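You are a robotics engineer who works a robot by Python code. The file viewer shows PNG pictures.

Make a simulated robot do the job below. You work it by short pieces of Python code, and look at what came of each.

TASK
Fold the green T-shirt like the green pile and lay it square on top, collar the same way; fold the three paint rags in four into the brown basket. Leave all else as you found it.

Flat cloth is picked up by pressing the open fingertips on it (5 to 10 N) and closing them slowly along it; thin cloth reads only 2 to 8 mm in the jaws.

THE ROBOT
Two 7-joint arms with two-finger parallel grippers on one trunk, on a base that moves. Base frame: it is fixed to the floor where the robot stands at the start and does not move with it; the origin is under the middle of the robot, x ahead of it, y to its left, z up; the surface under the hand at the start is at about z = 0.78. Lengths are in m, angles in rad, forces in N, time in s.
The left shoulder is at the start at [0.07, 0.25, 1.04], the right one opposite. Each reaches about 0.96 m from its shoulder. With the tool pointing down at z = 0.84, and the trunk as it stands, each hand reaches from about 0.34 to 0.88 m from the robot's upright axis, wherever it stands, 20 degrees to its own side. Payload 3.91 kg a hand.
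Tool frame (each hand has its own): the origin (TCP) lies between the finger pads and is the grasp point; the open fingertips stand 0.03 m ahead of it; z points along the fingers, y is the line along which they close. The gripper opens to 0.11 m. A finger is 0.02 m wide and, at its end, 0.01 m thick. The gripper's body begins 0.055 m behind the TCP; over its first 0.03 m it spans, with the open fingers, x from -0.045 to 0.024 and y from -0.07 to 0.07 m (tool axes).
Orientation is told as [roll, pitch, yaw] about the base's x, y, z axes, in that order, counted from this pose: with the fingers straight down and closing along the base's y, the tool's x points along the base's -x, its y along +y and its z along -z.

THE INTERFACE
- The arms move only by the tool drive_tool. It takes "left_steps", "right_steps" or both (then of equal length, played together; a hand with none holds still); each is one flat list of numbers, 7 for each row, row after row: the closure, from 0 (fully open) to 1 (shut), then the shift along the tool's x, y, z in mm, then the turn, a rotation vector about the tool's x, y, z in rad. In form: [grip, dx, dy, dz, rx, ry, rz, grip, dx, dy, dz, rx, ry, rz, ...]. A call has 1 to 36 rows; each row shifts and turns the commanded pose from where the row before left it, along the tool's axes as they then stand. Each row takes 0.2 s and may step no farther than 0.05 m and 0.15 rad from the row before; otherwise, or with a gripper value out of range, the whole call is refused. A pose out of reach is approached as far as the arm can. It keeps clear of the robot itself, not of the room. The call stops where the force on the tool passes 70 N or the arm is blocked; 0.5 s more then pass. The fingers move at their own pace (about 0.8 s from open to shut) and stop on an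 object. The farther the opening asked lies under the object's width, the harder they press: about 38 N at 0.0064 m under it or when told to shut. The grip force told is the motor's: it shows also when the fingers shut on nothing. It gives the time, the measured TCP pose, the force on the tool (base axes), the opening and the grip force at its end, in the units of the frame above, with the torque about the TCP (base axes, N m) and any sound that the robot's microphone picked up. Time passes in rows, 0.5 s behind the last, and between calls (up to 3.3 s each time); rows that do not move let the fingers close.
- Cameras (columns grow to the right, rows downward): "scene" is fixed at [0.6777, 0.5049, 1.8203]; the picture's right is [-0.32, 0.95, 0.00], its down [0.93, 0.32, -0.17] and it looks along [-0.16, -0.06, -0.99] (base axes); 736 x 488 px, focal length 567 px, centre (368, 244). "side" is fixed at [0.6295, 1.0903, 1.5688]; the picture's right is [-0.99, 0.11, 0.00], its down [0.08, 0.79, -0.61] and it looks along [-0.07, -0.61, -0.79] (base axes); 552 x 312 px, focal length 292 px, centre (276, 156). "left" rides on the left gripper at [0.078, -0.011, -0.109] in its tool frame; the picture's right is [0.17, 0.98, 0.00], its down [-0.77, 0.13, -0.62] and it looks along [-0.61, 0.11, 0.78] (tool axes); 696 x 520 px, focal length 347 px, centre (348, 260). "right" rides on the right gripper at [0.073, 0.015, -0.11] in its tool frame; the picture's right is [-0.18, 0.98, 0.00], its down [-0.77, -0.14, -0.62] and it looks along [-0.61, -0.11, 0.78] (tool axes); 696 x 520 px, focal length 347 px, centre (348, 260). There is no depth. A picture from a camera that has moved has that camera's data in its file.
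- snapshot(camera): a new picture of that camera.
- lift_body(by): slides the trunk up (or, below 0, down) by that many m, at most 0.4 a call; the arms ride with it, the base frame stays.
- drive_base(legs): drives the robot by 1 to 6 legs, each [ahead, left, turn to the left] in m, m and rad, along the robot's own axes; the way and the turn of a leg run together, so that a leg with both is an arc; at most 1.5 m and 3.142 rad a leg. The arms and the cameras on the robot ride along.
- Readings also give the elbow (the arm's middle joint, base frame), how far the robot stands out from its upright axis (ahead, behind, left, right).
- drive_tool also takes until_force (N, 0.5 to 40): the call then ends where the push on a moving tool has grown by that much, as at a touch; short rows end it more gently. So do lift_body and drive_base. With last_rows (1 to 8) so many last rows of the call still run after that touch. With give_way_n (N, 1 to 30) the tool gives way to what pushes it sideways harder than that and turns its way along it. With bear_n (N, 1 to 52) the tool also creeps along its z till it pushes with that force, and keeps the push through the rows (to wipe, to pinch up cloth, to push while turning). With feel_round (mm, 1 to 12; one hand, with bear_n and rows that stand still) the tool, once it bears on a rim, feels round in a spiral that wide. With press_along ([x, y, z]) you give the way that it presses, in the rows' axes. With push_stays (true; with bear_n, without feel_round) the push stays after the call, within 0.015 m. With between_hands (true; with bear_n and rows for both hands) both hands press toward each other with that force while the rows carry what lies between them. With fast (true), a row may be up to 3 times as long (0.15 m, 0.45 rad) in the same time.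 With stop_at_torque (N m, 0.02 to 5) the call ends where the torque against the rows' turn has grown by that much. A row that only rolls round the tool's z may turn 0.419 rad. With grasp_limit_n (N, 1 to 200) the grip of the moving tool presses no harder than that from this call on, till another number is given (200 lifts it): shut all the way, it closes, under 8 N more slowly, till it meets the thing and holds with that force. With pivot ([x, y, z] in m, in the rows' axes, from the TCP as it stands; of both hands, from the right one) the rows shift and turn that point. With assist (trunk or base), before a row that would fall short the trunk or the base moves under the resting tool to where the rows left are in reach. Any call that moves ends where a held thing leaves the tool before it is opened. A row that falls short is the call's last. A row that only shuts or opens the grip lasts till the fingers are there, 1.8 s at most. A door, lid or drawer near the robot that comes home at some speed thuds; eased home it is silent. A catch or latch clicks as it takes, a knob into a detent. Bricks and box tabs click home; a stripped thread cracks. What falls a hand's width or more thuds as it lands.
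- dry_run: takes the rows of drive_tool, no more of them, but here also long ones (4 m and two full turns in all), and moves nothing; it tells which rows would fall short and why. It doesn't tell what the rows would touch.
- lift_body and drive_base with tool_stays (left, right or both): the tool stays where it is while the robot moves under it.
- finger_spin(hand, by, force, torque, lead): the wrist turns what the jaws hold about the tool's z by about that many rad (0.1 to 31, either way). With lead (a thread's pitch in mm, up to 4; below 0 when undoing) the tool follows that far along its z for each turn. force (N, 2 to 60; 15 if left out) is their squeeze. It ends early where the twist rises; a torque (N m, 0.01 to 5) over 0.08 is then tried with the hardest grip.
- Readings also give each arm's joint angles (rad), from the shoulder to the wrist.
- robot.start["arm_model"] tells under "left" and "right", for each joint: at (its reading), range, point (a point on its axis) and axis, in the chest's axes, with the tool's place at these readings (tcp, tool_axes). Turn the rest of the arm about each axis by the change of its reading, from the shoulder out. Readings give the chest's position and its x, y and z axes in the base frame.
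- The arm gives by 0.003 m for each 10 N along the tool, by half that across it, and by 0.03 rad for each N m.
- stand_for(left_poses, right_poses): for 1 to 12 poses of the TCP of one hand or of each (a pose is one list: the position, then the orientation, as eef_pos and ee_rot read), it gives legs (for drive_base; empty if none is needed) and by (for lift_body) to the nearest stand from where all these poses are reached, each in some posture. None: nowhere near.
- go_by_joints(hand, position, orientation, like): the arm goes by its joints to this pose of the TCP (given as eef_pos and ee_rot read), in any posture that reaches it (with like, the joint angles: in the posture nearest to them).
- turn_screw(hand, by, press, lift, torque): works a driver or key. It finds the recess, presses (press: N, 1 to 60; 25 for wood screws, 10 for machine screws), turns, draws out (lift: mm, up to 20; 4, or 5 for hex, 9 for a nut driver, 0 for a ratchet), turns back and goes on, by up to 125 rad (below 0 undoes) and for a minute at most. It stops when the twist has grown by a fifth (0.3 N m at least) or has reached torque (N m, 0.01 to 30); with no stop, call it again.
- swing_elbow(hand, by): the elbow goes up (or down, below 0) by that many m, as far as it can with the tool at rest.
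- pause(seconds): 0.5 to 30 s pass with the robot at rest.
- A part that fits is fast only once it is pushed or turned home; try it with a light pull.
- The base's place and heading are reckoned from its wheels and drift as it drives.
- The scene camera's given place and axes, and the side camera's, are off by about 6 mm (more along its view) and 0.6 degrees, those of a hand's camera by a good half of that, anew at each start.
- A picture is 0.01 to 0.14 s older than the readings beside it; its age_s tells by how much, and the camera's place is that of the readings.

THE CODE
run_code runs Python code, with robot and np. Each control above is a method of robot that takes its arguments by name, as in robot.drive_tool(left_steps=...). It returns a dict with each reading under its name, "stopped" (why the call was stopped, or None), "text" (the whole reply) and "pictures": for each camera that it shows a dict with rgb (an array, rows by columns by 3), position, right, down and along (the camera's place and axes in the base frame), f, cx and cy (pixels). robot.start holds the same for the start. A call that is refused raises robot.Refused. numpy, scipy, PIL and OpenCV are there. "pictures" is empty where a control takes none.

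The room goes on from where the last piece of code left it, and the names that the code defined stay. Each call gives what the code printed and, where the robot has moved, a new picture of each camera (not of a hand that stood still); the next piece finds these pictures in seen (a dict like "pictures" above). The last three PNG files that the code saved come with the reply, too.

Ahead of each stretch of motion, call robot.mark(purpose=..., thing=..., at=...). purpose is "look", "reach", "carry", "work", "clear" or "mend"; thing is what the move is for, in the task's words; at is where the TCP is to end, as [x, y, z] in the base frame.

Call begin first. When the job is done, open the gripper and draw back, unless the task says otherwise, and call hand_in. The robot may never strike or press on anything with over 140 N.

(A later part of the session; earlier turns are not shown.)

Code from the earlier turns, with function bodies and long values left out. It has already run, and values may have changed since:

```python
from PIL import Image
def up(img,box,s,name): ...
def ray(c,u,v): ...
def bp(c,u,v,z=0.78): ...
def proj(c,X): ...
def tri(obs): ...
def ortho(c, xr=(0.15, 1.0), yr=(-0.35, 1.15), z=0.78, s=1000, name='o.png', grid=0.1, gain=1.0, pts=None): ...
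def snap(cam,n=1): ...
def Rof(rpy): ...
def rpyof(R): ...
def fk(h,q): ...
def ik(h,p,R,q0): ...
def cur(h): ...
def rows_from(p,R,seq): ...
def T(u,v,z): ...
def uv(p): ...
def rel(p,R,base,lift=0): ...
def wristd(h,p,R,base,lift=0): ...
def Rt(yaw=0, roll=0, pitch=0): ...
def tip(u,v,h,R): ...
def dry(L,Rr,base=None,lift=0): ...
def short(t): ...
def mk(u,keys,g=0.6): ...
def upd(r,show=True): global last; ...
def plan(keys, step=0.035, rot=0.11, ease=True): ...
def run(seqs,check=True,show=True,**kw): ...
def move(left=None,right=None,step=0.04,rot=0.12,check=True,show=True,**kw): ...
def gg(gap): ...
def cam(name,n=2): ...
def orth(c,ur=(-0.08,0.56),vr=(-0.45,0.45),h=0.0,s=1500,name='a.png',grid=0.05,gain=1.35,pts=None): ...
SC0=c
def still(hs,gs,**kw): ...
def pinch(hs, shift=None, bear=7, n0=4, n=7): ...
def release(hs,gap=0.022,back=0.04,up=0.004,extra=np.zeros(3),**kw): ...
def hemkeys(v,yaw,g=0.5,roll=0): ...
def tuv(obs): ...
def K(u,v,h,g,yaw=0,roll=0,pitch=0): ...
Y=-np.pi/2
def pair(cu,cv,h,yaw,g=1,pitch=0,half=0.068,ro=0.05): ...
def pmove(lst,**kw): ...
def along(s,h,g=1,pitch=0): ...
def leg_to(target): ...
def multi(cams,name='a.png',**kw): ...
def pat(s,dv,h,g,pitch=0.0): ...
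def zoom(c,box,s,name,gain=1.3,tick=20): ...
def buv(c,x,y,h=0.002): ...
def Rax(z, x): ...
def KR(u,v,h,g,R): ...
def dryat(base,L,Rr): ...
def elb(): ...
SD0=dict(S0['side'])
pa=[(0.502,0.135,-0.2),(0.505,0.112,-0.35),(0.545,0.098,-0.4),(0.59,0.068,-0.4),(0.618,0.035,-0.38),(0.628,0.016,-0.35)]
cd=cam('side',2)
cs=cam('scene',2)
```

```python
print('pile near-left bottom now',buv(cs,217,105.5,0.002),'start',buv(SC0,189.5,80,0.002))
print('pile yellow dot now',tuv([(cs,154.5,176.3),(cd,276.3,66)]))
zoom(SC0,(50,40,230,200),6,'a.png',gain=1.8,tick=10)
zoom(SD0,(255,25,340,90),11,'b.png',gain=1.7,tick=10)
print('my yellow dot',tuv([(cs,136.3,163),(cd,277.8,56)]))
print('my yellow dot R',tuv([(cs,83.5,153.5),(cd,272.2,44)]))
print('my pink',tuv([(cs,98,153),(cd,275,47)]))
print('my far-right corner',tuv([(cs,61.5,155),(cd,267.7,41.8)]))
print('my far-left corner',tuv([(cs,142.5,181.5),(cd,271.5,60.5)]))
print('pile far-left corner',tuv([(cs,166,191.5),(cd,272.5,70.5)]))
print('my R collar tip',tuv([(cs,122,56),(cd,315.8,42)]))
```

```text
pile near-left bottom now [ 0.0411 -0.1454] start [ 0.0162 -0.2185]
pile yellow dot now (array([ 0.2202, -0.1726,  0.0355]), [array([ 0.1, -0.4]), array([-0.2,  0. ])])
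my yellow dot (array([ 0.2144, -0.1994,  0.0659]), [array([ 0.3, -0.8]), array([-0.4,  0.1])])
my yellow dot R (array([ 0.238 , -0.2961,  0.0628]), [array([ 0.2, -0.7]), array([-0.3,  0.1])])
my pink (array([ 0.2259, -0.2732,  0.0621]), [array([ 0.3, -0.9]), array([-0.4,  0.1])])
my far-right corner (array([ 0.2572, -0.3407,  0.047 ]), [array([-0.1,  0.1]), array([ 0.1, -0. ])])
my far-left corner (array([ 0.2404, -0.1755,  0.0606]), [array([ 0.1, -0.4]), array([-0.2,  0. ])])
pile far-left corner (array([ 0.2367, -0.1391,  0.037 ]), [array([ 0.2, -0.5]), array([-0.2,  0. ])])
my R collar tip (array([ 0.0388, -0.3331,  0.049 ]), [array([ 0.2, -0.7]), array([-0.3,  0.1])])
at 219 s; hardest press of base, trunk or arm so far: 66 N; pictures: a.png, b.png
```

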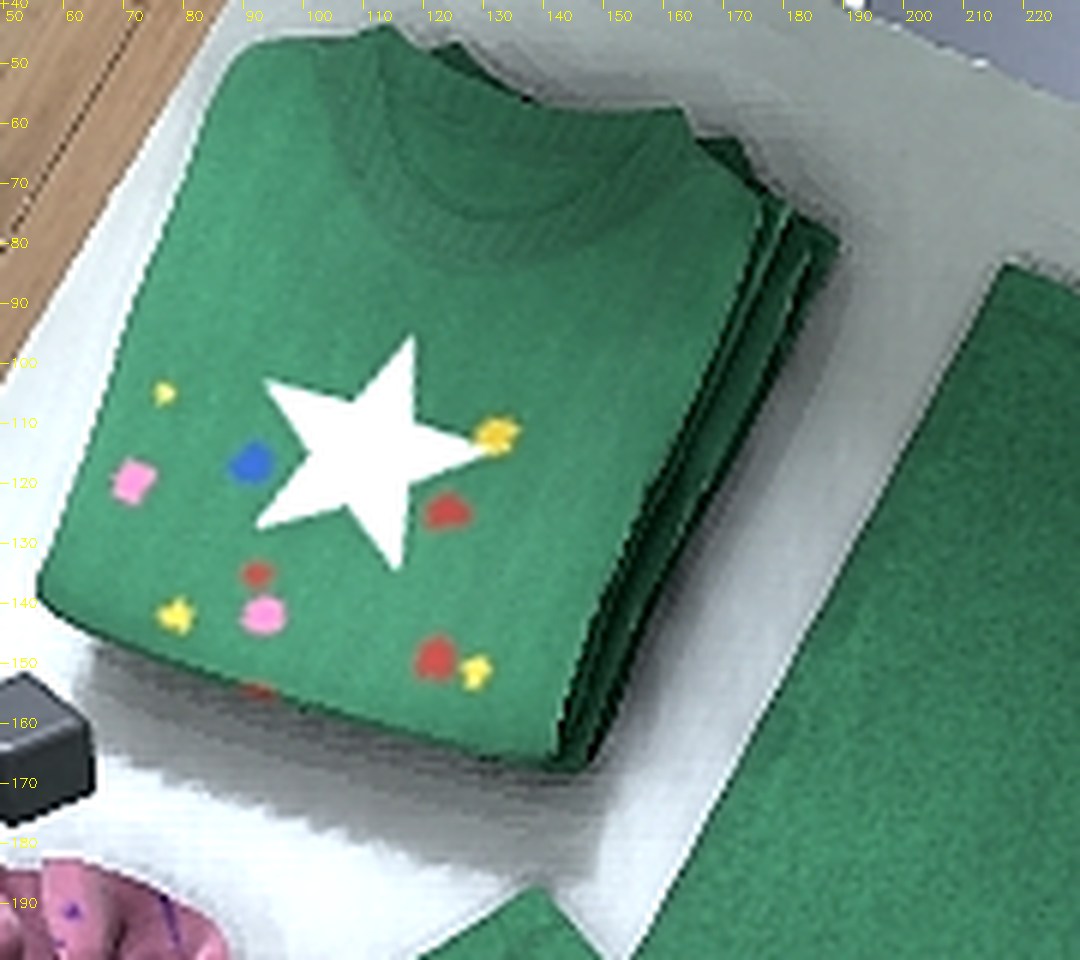

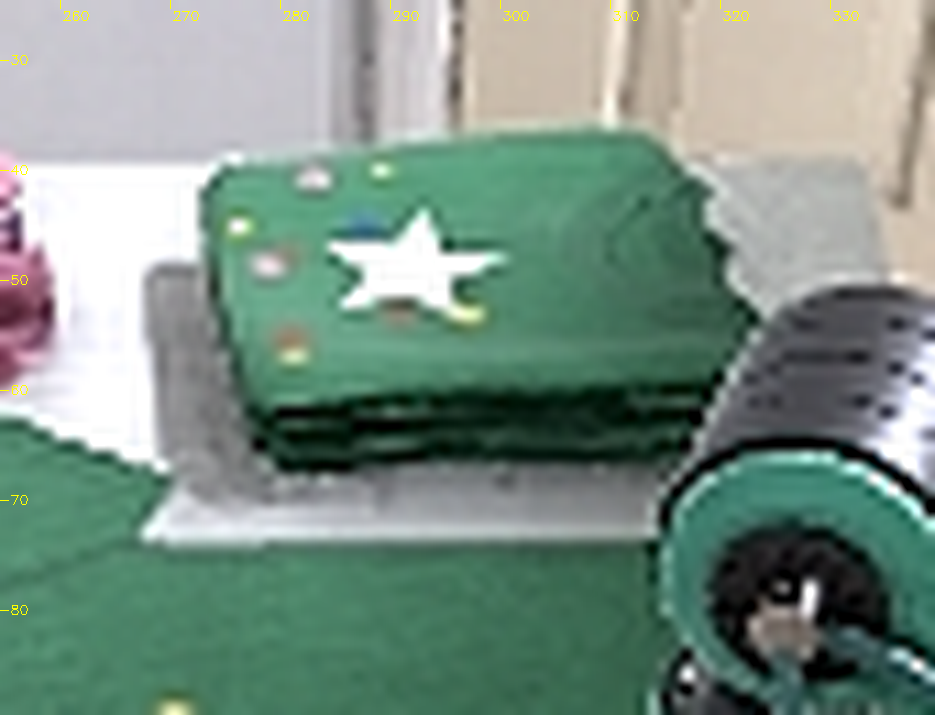

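```python
lst=[(0.26,-0.32,0.10,0.1,0.6,0.75),(0.225,-0.32,0.05,0.1,0.6,0.75),(0.2,-0.32,0.2,0.1,1,0.3),(0.05,-0.315,0.29,0.1,1,0),(-0.03,-0.325,0.22,0.1,1,0.1),(0.1,-0.31,0.155,0.1,1,0.35),(0.21,-0.295,0.055,0.1,1,0.55),(0.24,-0.29,0.11,0.1,1,0.55)]
ks=[pair(*a) for a in lst]
Lp=[K(0.145,-0.09,0.08,0,Y,-0.1),K(0.145,-0.11,0.005,0,Y,-0.1),K(0.125,-0.2,0.005,0,Y,-0.1),K(0.14,-0.17,0.12,0,Y,-0.1)]
Rp=[K(0.3,-0.3,0.16,0.6,Y,0.05,0.4),K(0.34,-0.39,0.14,0.6,Y,0.05,0.6),K(0.34,-0.39,0.14,0.6,Y,0.05,0.6),K(0.32,-0.39,0.13,0.6,Y,0.05,0.6)]
for base in[(-0.04,0.08,0),(-0.03,0.13,0),(-0.02,0.18,-0.1)]:
    print(base,dryat(base,Lp+[k[0] for k in ks],Rp+[k[1] for k in ks]))
```

```text
(-0.04, 0.08, 0) right hand would fall short: row 9 (row 9: joint 4 at its end (1 is at the shoulder); short by 0.027 m and 0.017 rad
(-0.03, 0.13, 0) left hand would fall short: row 5, 6 (row 5: joint 2 at its end (1 is at the shoulder); short by 0.011 m and 0.052 rad | right hand would fall short: row 9 (row 9: joint 4 at its end (1 is at the shoulder); short by 0.035 m and 0.035 rad
(-0.02, 0.18, -0.1) left hand would fall short: row 5 (row 5: joint 2 at its end (1 is at the shoulder); short by 0.006 m and 0.035 rad
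at 219 s; hardest press of base, trunk or arm so far: 66 N; pictures: scene, side
```

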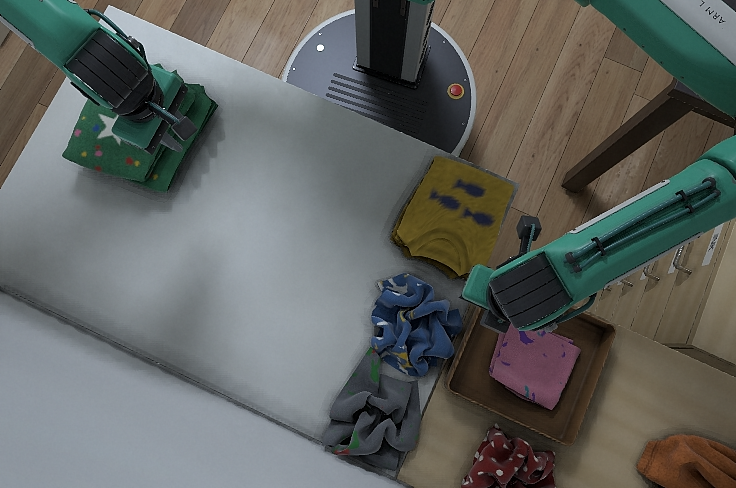

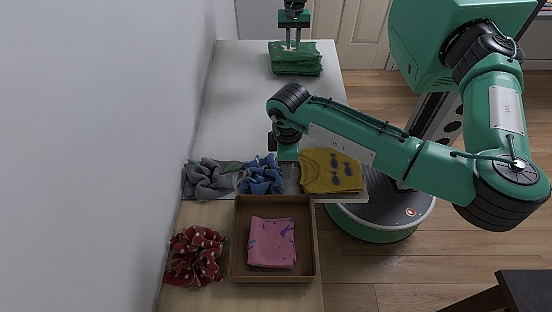

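```python
for base in[(-0.04,0.12,-0.12),(-0.05,0.10,-0.08),(-0.03,0.15,-0.17)]:
    print(base,dryat(base,Lp+[k[0] for k in ks],Rp+[k[1] for k in ks]))
```

```text
(-0.04, 0.12, -0.12) every row is in reach
(-0.05, 0.1, -0.08) every row is in reach
(-0.03, 0.15, -0.17) every row is in reach
at 219 s; hardest press of base, trunk or arm so far: 66 N; pictures: scene, side
```

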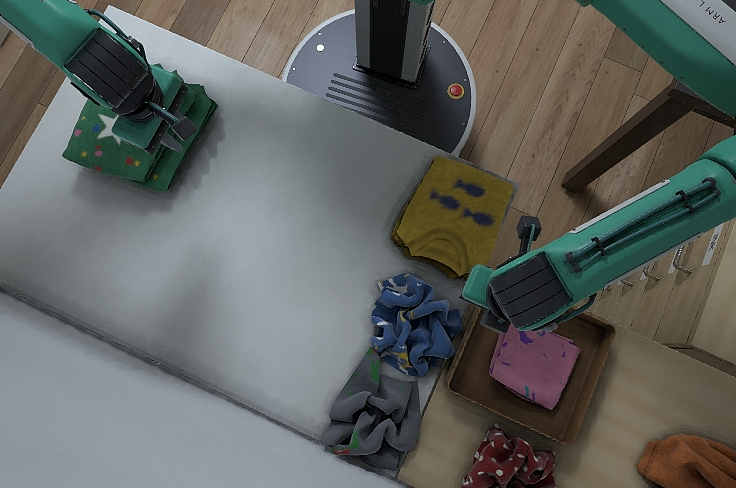

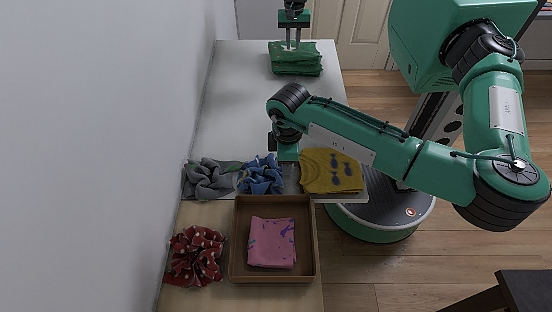

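```python
robot.mark(purpose='mend',thing='green pile',at=list(K(0.14,-0.115,0.006,0,Y,-0.08)[0]))
r=upd(robot.drive_base(legs=[leg_to((-0.04,0.12,-0.12))]))
L=[K(0.16,0.02,0.13,0.2,Y*0.7,-0.05),K(0.14,-0.09,0.06,0,Y+0.03,-0.08),K(0.14,-0.112,0.008,0,Y+0.03,-0.08)]
Rr=[K(0.25,-0.37,0.165,0.6,Y,0.05,0.3),K(0.33,-0.385,0.145,0.6,Y,0.05,0.55),K(0.34,-0.385,0.14,0.6,Y,0.05,0.6)]
r=move(left=L,right=Rr,step=0.035); elb()
cl=cam('left',2); cd=cam('side',2); cs=cam('scene',2); cr=cam('right',2)
multi([cs,cl,cr],name='a.png',ur=(-0.03,0.32),vr=(-0.42,-0.08),h=0.036,s=1900,grid=0.025)
```

```text
t 221.3 stopped None base [-0.0406, 0.1233, -0.118]
  left tcp [0.5595 0.4114 0.9804] tip uvh [0.2191 0.202 ] 0.1704 rpy [0.0, 0.0, -0.215] F [0.8, 0.2, 0.4] gap 0.049 gf 0.1
  right tcp [ 0.4034 -0.119   0.9803] tip uvh [ 0.1165 -0.3381] 0.1705 rpy [-0.002, 0.103, -1.79] F [-0.2, -0.1, 0.2] gap 0.022 gf 0.1
  TEXT: ['hardest press of base, trunk or arm so far: 66 N', 'stops so far: 1']
t 225.3 stopped None base [-0.0405, 0.1235, -0.117]
  left tcp [0.4498 0.1098 0.8174] tip uvh [ 0.1398 -0.1112] 0.0075 rpy [-0.002, -0.077, -1.634] F [0.0, 0.6, 0.3] gap 0.11 gf 0.1
  right tcp [ 0.638  -0.1879  0.9447] tip uvh [ 0.3395 -0.3851] 0.14 rpy [-0.602, 0.042, -1.696] F [-0.4, 0.1, -0.1] gap 0.044 gf 0.0
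  TEXT: ["left joints allow a turn about the tool's z of: [2.967, -3.142]", "right joints allow a turn about the tool's z of: [4.363, -1.745]", 'hardest press of base, trunk or arm so far: 66 N', 'stops so far: 1']
  elbows [0.4399, 0.481, 1.1109] [0.3793, -0.263, 1.1741] [ 1.64  0.25 -2.04  0.64 -0.93  1.92 -1.24]
at 225 s; hardest press of base, trunk or arm so far: 66 N; pictures: scene, right, left, side, a.png
```

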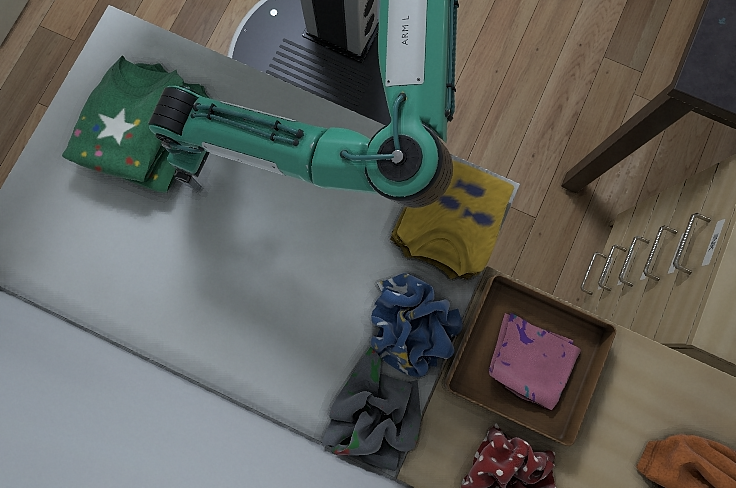

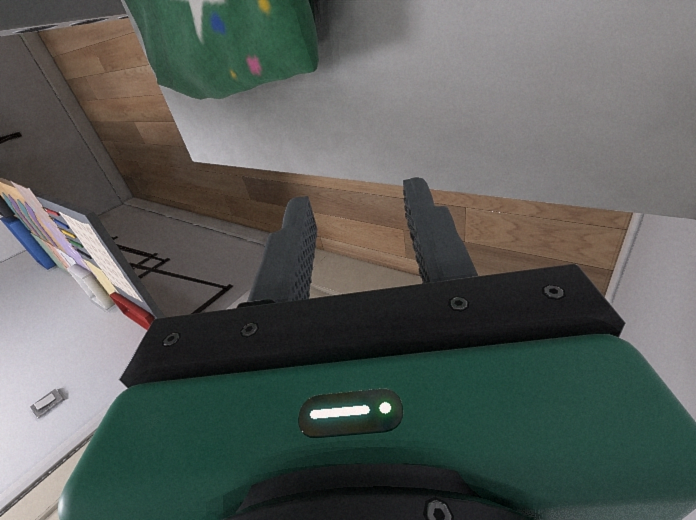

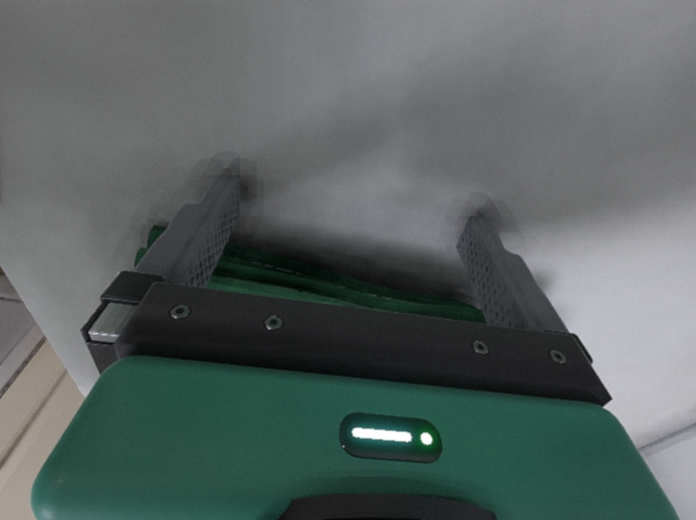

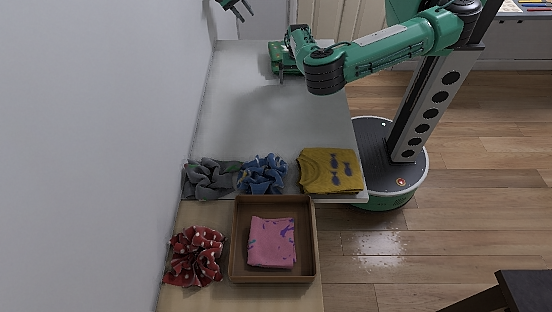

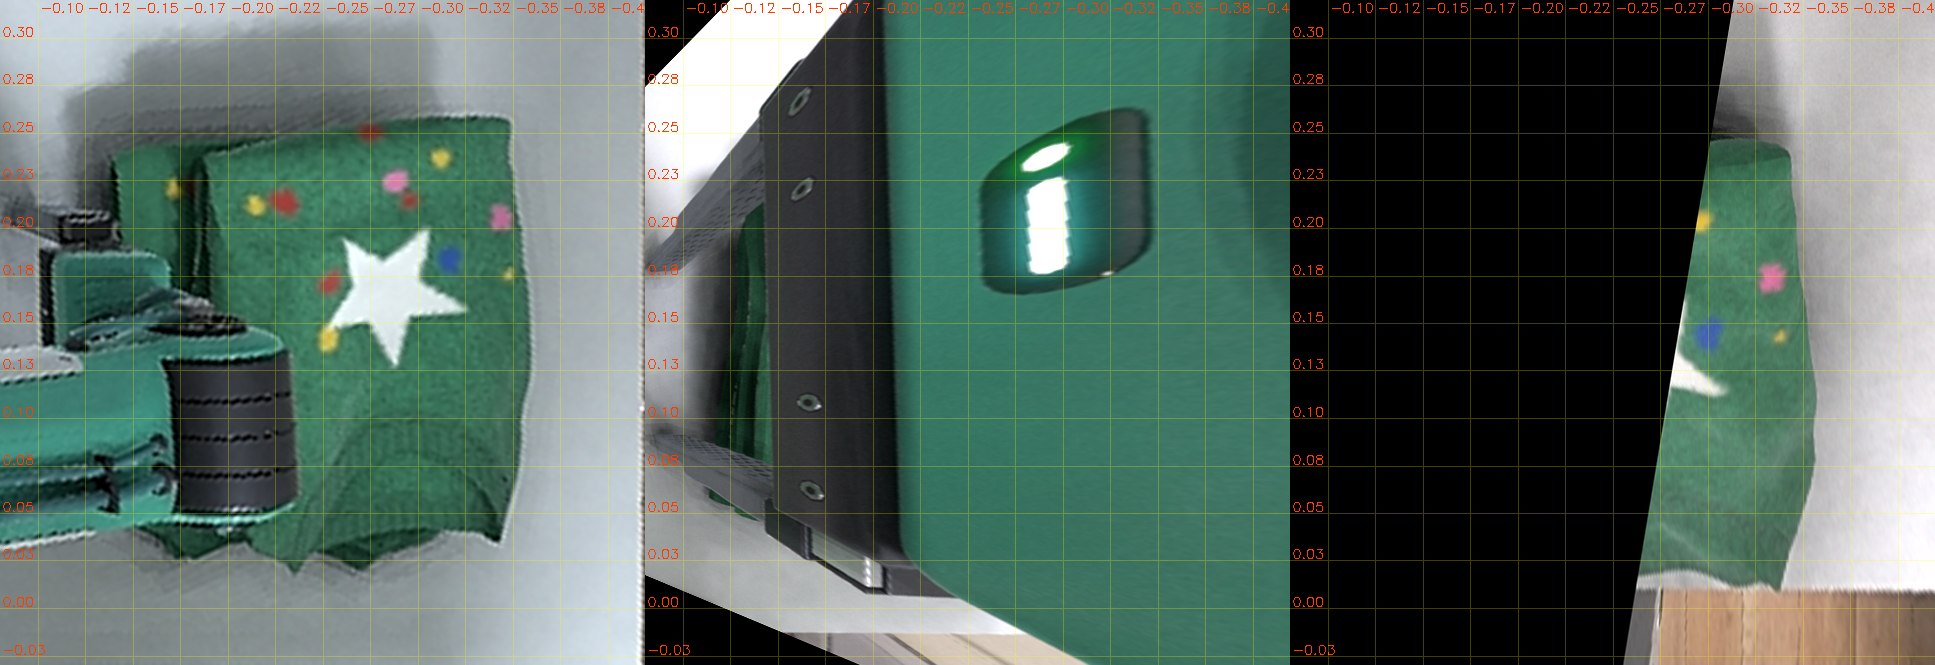

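```python
robot.mark(purpose='mend',thing='green pile',at=list(K(0.12,-0.203,0.005,0,Y,-0.08)[0]))
r=move(left=[K(0.14,-0.128,0.005,0,Y+0.03,-0.08),K(0.12,-0.203,0.005,0,Y+0.05,-0.08)],step=0.009)
r=move(left=[K(0.122,-0.185,0.012,0,Y+0.05,-0.08),K(0.15,-0.17,0.09,0.2,Y+0.05,-0.08,0.1),K(0.3,-0.2,0.135,0.58,Y+0.08,-0.05,0.55)],step=0.03); elb()
cl=cam('left',2); cd=cam('side',2); cs=cam('scene',2); cr=cam('right',2)
multi([cs,SC0],name='a.png',ur=(-0.05,0.32),vr=(-0.47,-0.13),h=0.036,s=2200,grid=0.025)
zoom(cl,(30,0,400,300),3,'b.png',gain=1.3)
```

```text
t 228.6 stopped None base [-0.0405, 0.1235, -0.117]
  left tcp [0.4207 0.021  0.8144] tip uvh [ 0.1195 -0.2026] 0.0045 rpy [-0.005, -0.082, -1.627] F [0.1, 0.6, 0.3] gap 0.11 gf 0.0
  right tcp [ 0.6385 -0.1884  0.9444] tip uvh [ 0.34   -0.3855] 0.1397 rpy [-0.604, 0.044, -1.696] F [-0.4, 0.1, -0.2] gap 0.044 gf 0.0
  TEXT: ["left joints allow a turn about the tool's z of: [3.142, -2.967]", 'hardest press of base, trunk or arm so far: 66 N', 'stops so far: 1']
t 232.3 stopped None base [-0.0405, 0.1235, -0.117]
  left tcp [0.6157 0.0038 0.9408] tip uvh [ 0.2997 -0.1994] 0.1352 rpy [-0.55, 0.002, -1.576] F [0.4, 0.4, 0.4] gap 0.0465 gf 0.1
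  right tcp [ 0.6386 -0.1886  0.9444] tip uvh [ 0.3401 -0.3857] 0.1397 rpy [-0.604, 0.044, -1.696] F [-0.4, -0.3, 0.0] gap 0.044 gf 0.0
  TEXT: ["left joints allow a turn about the tool's z of: [2.269, -3.84]", 'hardest press of base, trunk or arm so far: 66 N', 'stops so far: 1']
  elbows [0.4478, 0.266, 1.133] [0.3791, -0.263, 1.1738] [ 1.64  0.25 -2.04  0.64 -0.93  1.92 -1.24]
at 232 s; hardest press of base, trunk or arm so far: 66 N; pictures: scene, left, side, a.png, b.png
```

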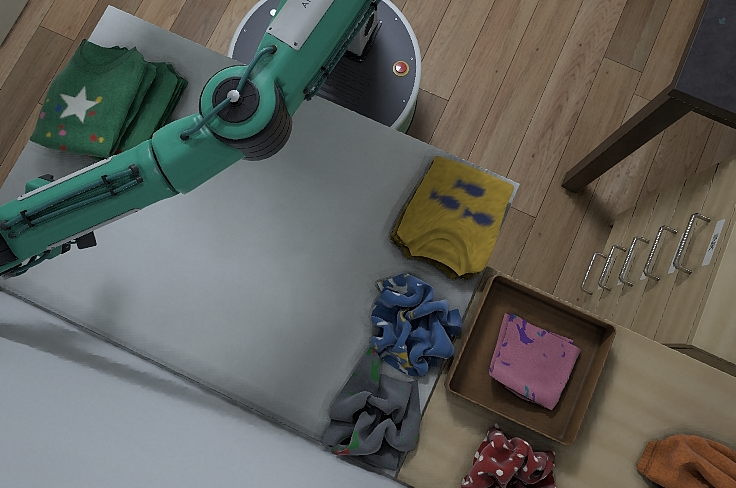

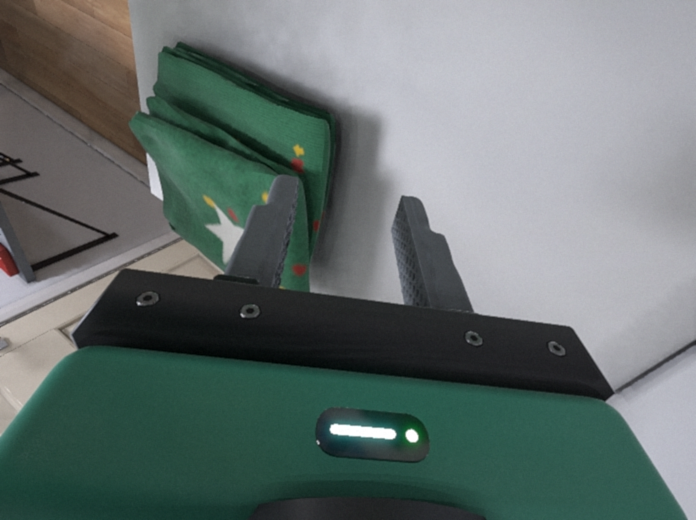

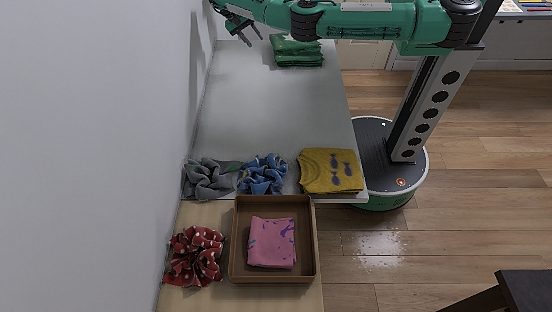

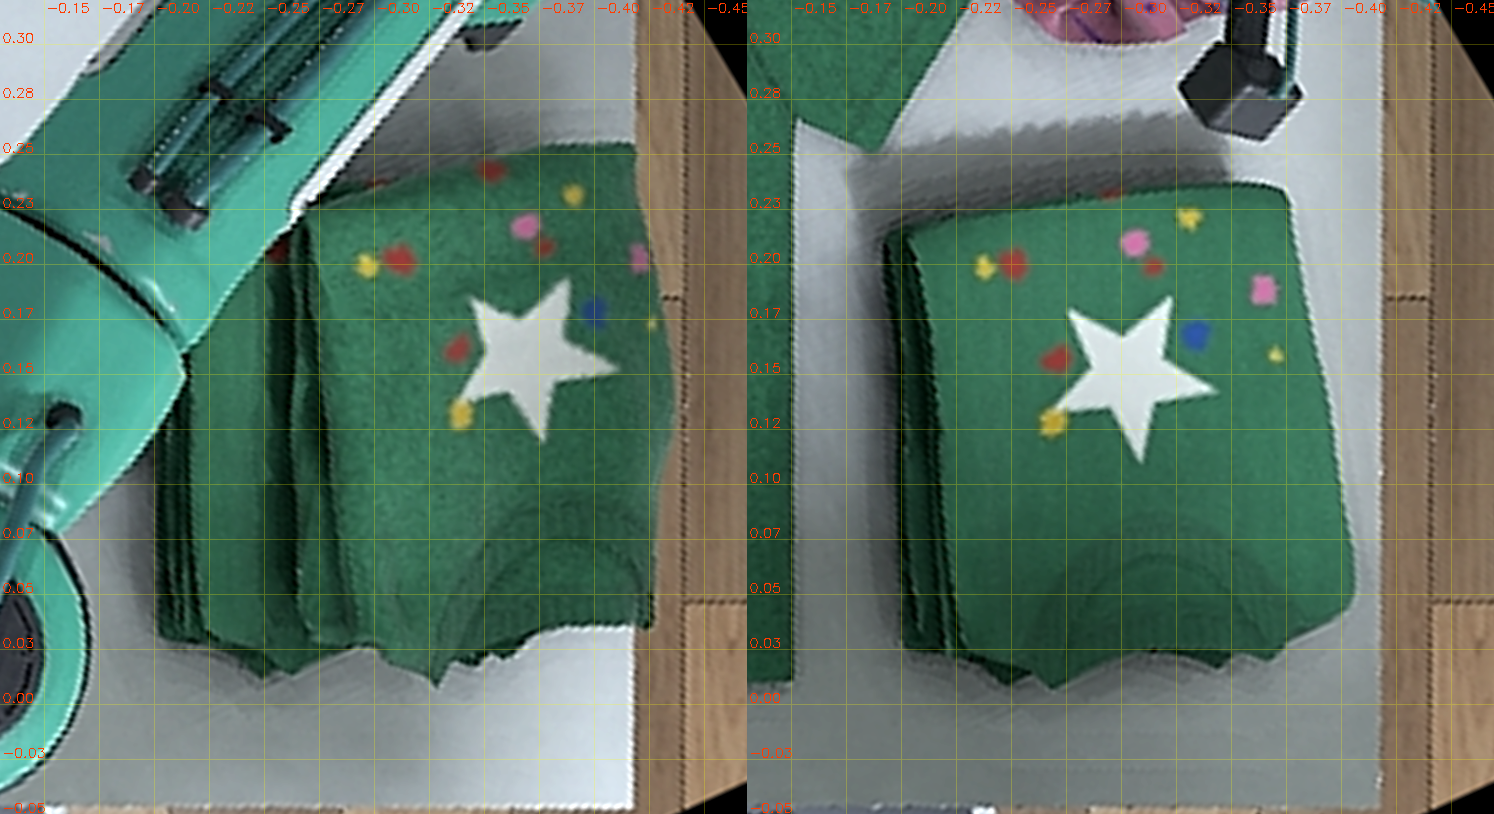

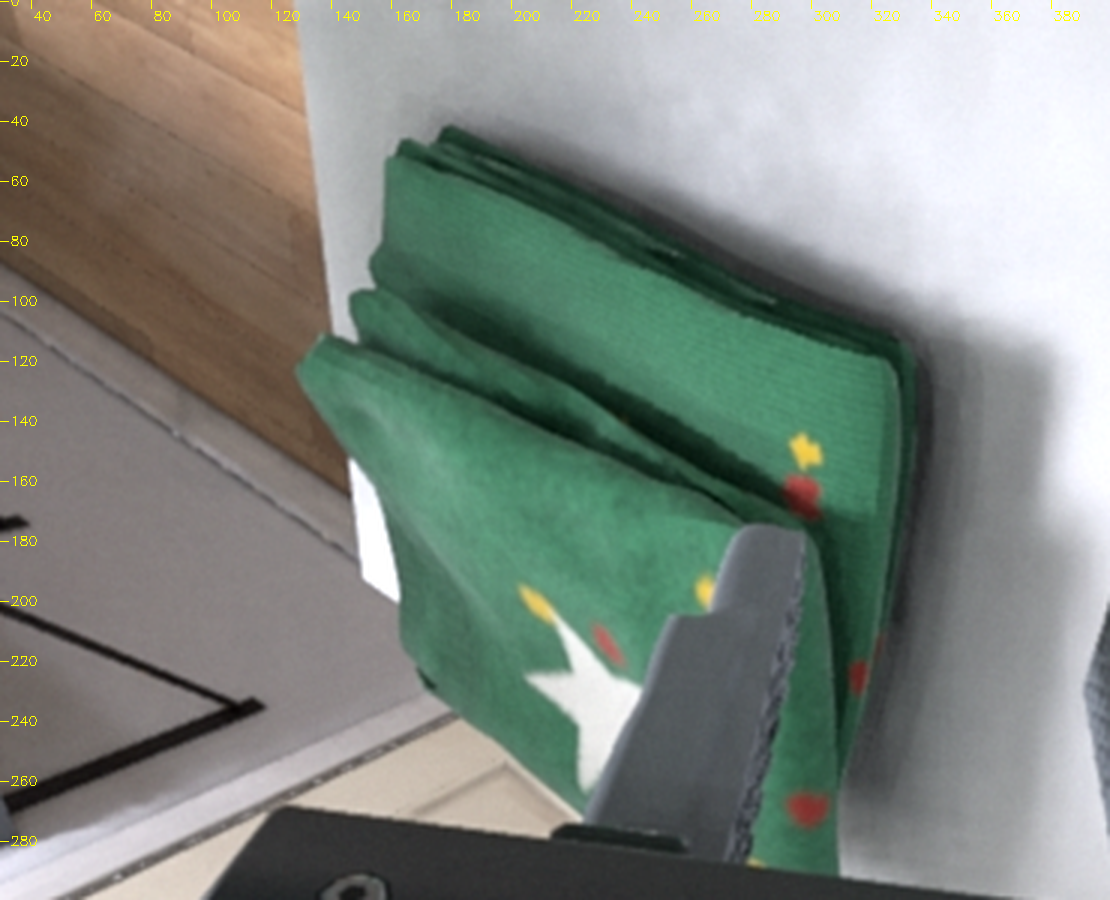

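```python
zoom(cs,(20,30,200,180),6,'a.png',gain=1.8,tick=10)
zoom(cd,(255,20,340,85),11,'b.png',gain=1.7,tick=10)
zoom(cr,(100,0,400,260),3.5,'c.png',gain=1.6)
```

```text
at 232 s; hardest press of base, trunk or arm so far: 66 N; pictures: a.png, b.png, c.png
```

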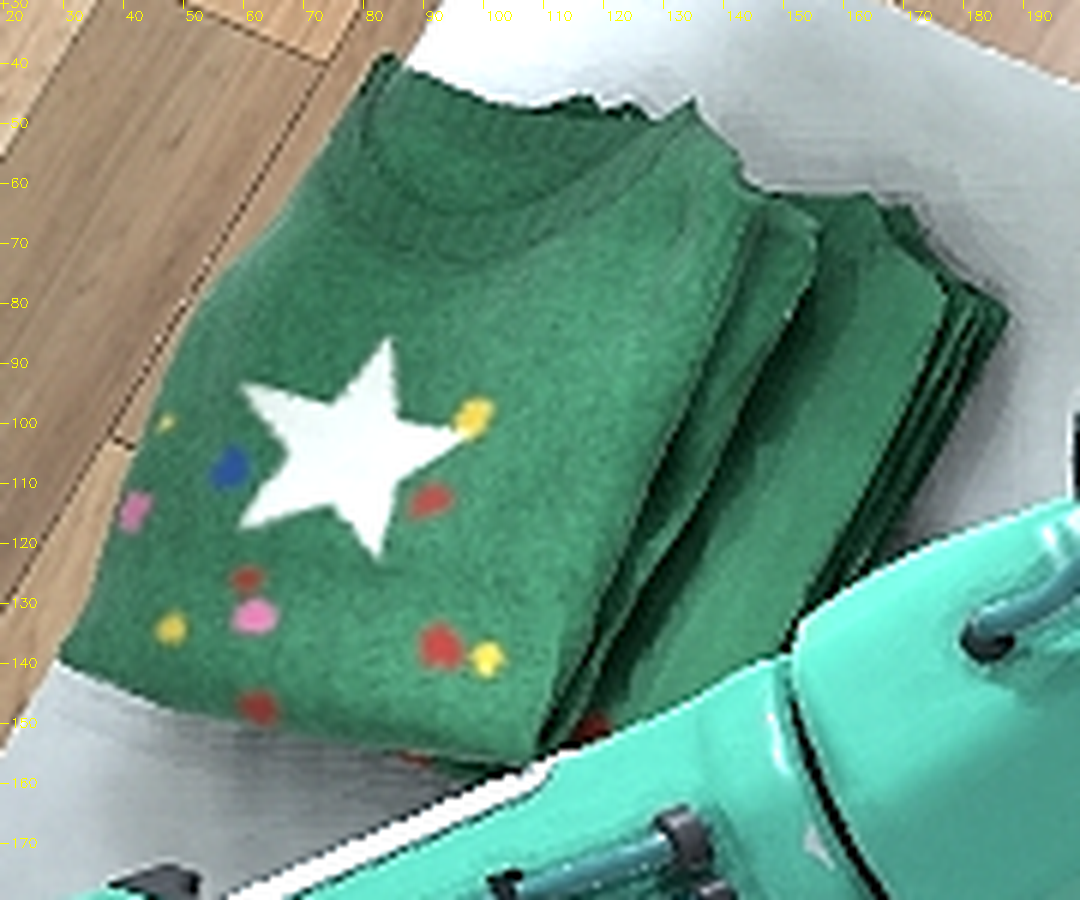

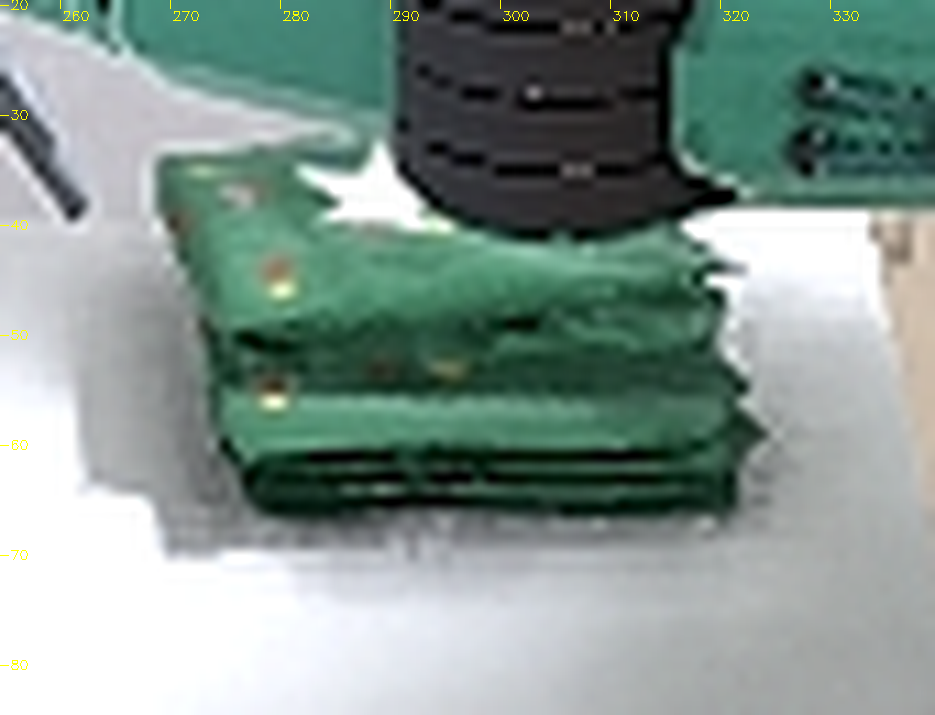

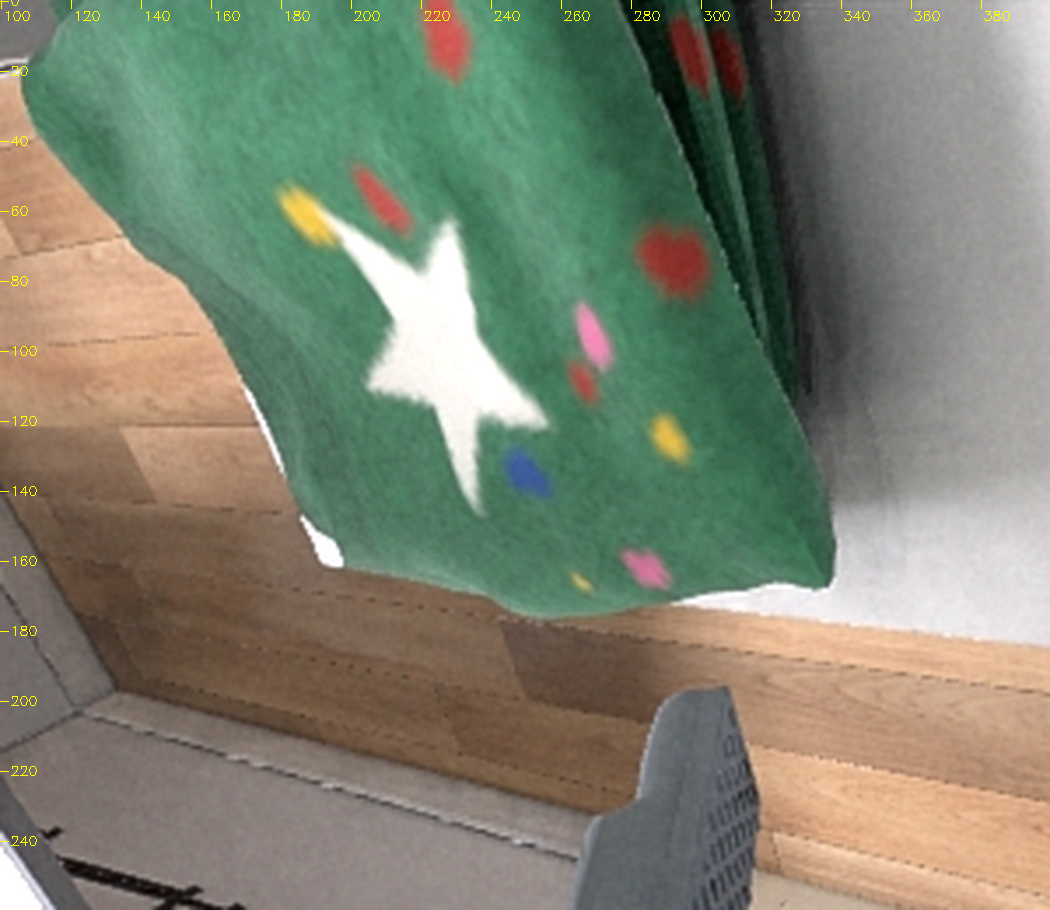

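```python
import inspect
print(cur('left'),cur('right'))
```

```text
(array([0.6157, 0.0038, 0.9408]), array([[ 0.00520364,  0.85251842, -0.52267128],
       [ 0.99998446, -0.00339088,  0.00442491],
       [ 0.002     , -0.52268618, -0.85252282]])) (array([ 0.6386, -0.1886,  0.9444]), array([[ 0.12475595,  0.81974724, -0.55897264],
       [ 0.99121199, -0.0779967 ,  0.10684247],
       [ 0.0439858 , -0.56738961, -0.82227384]]))
at 232 s; hardest press of base, trunk or arm so far: 66 N; pictures: none, as the robot has not moved
```

```python
cs,cd,cl,cr=[cam(n,3) for n in('scene','side','left','right')]
Image.fromarray(np.hstack([np.clip(cl['rgb']*1.3,0,255).astype(np.uint8),np.clip(cr['rgb']*1.3,0,255).astype(np.uint8)])).save('a.png')
multi([SC0,cs],name='b.png',ur=(-0.08,0.36),vr=(-0.52,-0.12),h=0.04,s=1800)
Image.fromarray(np.clip(cs['rgb']*1.3,0,255).astype(np.uint8)).resize((1472,976),Image.LANCZOS).save('c.png')
```

```text
at 232 s; hardest press of base, trunk or arm so far: 66 N; pictures: a.png, b.png, c.png
```

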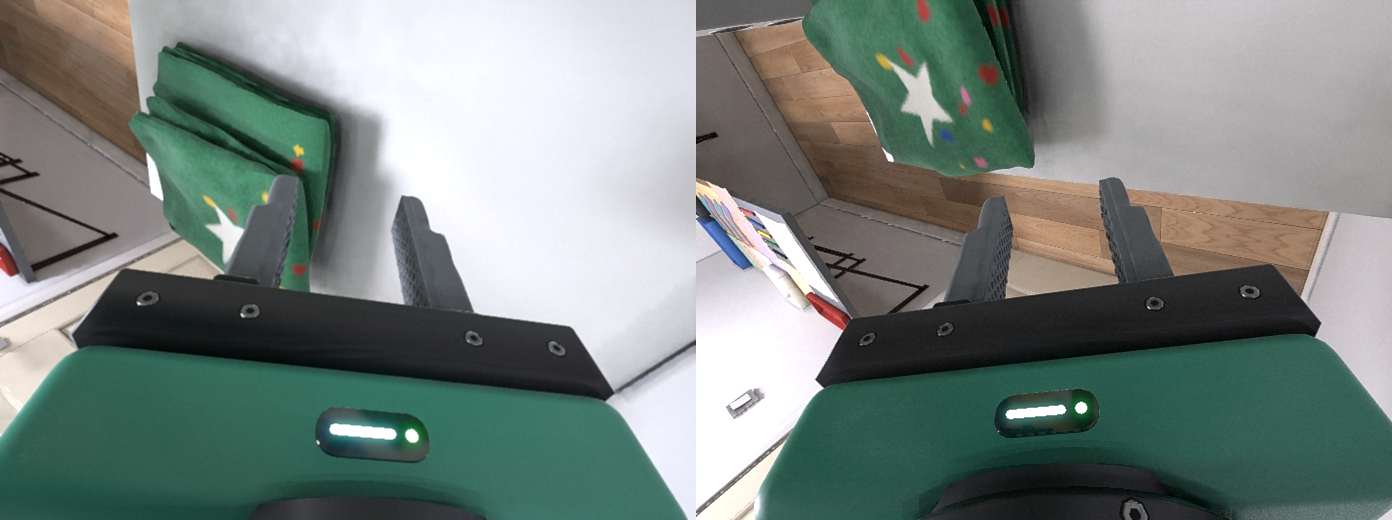

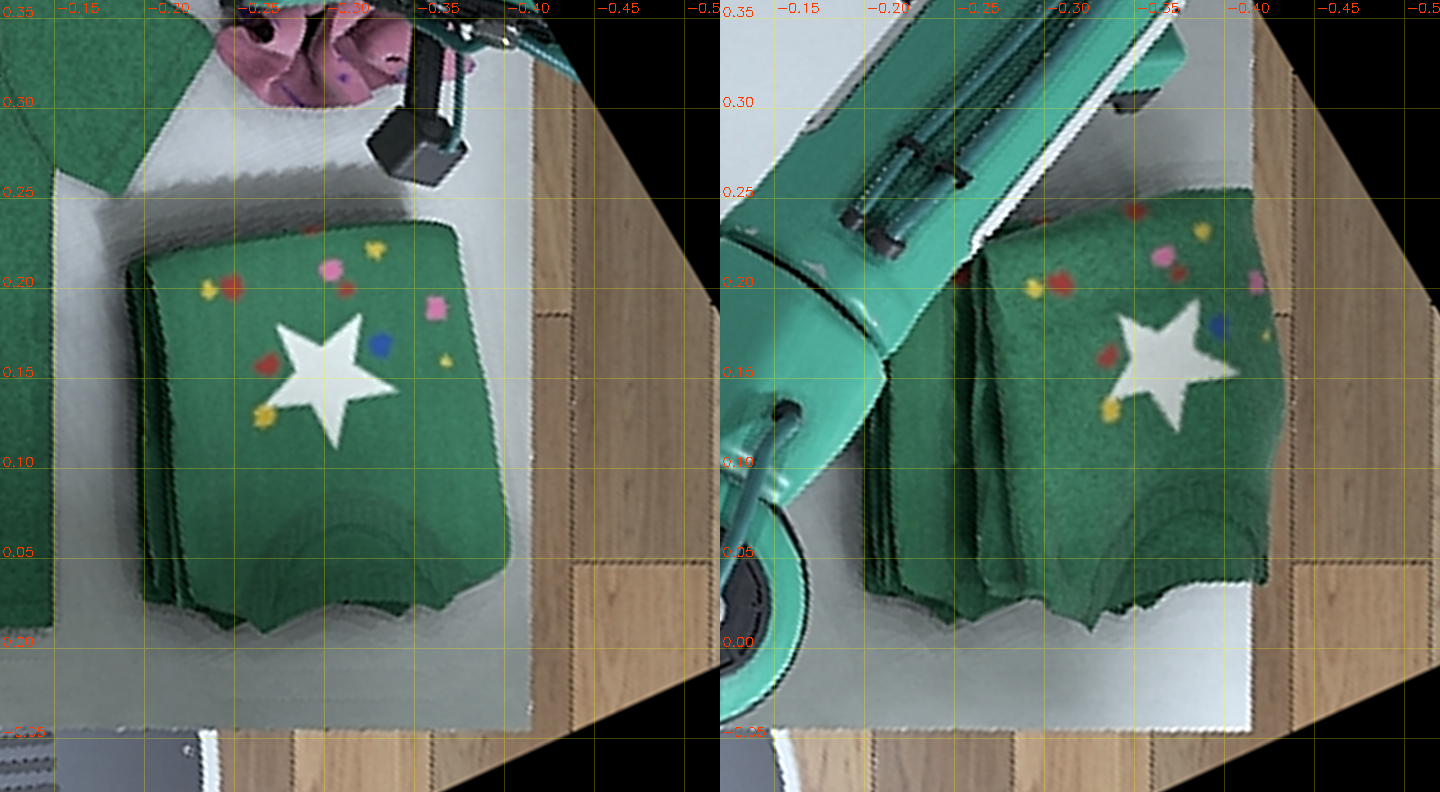

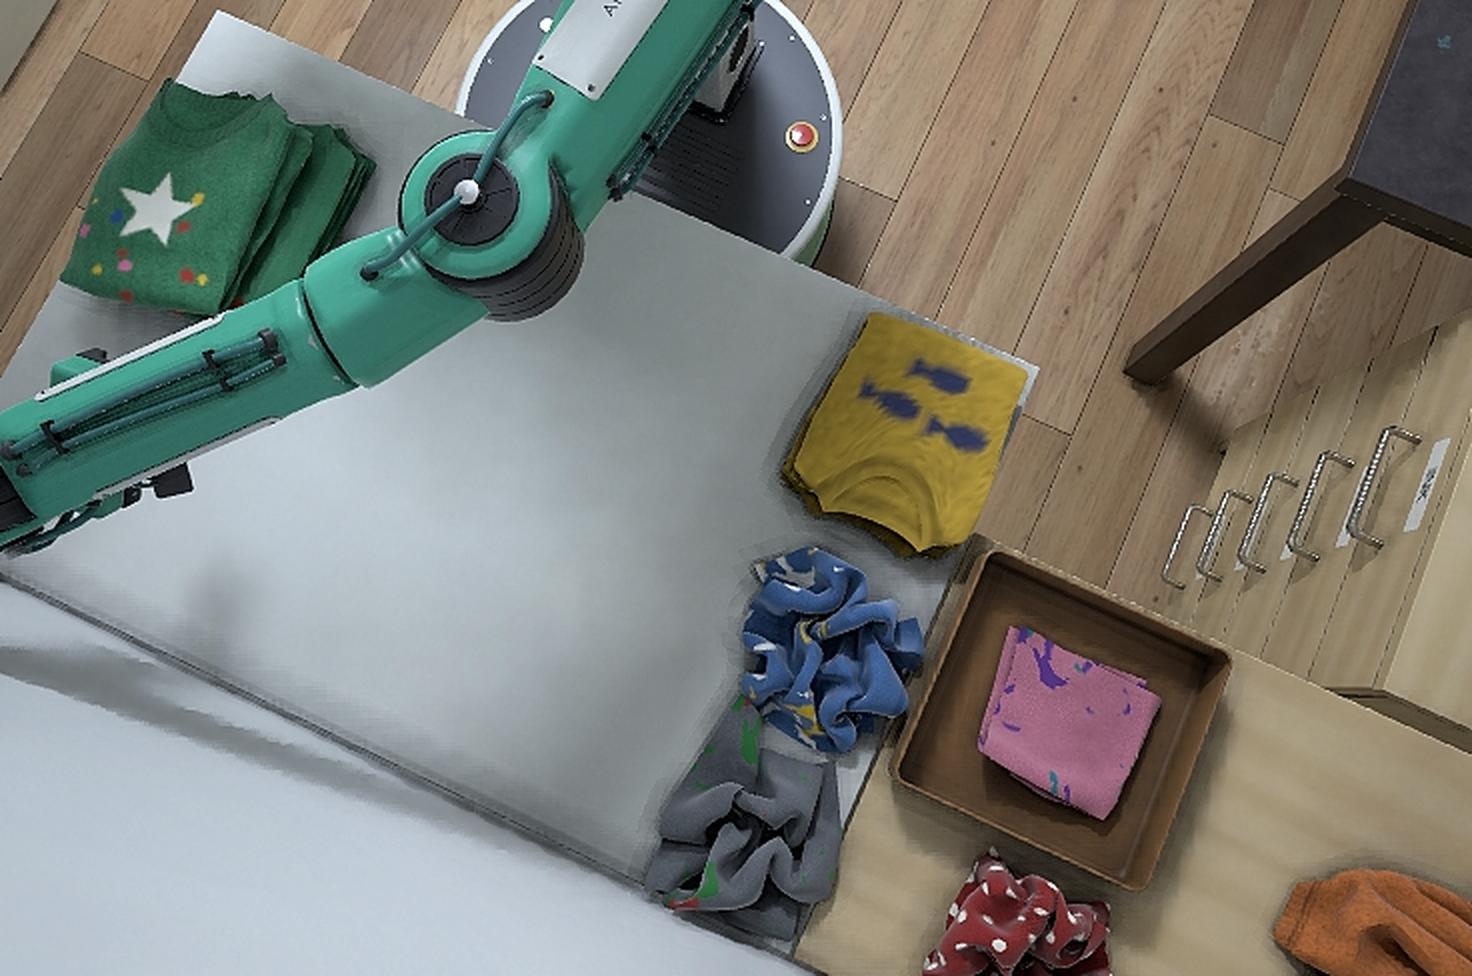

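```python
zoom(cl,(120,30,380,300),3.6,'a.png',1.8)
zoom(cr,(200,0,380,190),5,'b.png',1.8)
zoom(cd,(250,15,350,80),11,'c.png',1.6,10)
print(tuv([(cs,62.7,147.7),(cr,292,74.5),(cl,298.5,269.5),(cd,271,39.5)]))
print(tuv([(cs,29,139.5),(cr,337,166)]))
print(tuv([(cs,108,155),(cd,273.5,48.5),(cl,303,178)]))
```

```text
(array([ 0.2417, -0.3384,  0.0601]), [array([ 0.3, -1.9]), array([ 1.5, -4.8]), array([1.8, 2.8]), array([ 0.1, -0.1])])
(array([ 0.2555, -0.4097,  0.0501]), [array([-0.8, -0.7]), array([ 0.8, -2. ])])
(array([ 0.2285, -0.2465,  0.0704]), [array([0.5, 2.8]), array([0.6, 0.3]), array([-4.8,  3.9])])
at 232 s; hardest press of base, trunk or arm so far: 66 N; pictures: a.png, b.png, c.png
```

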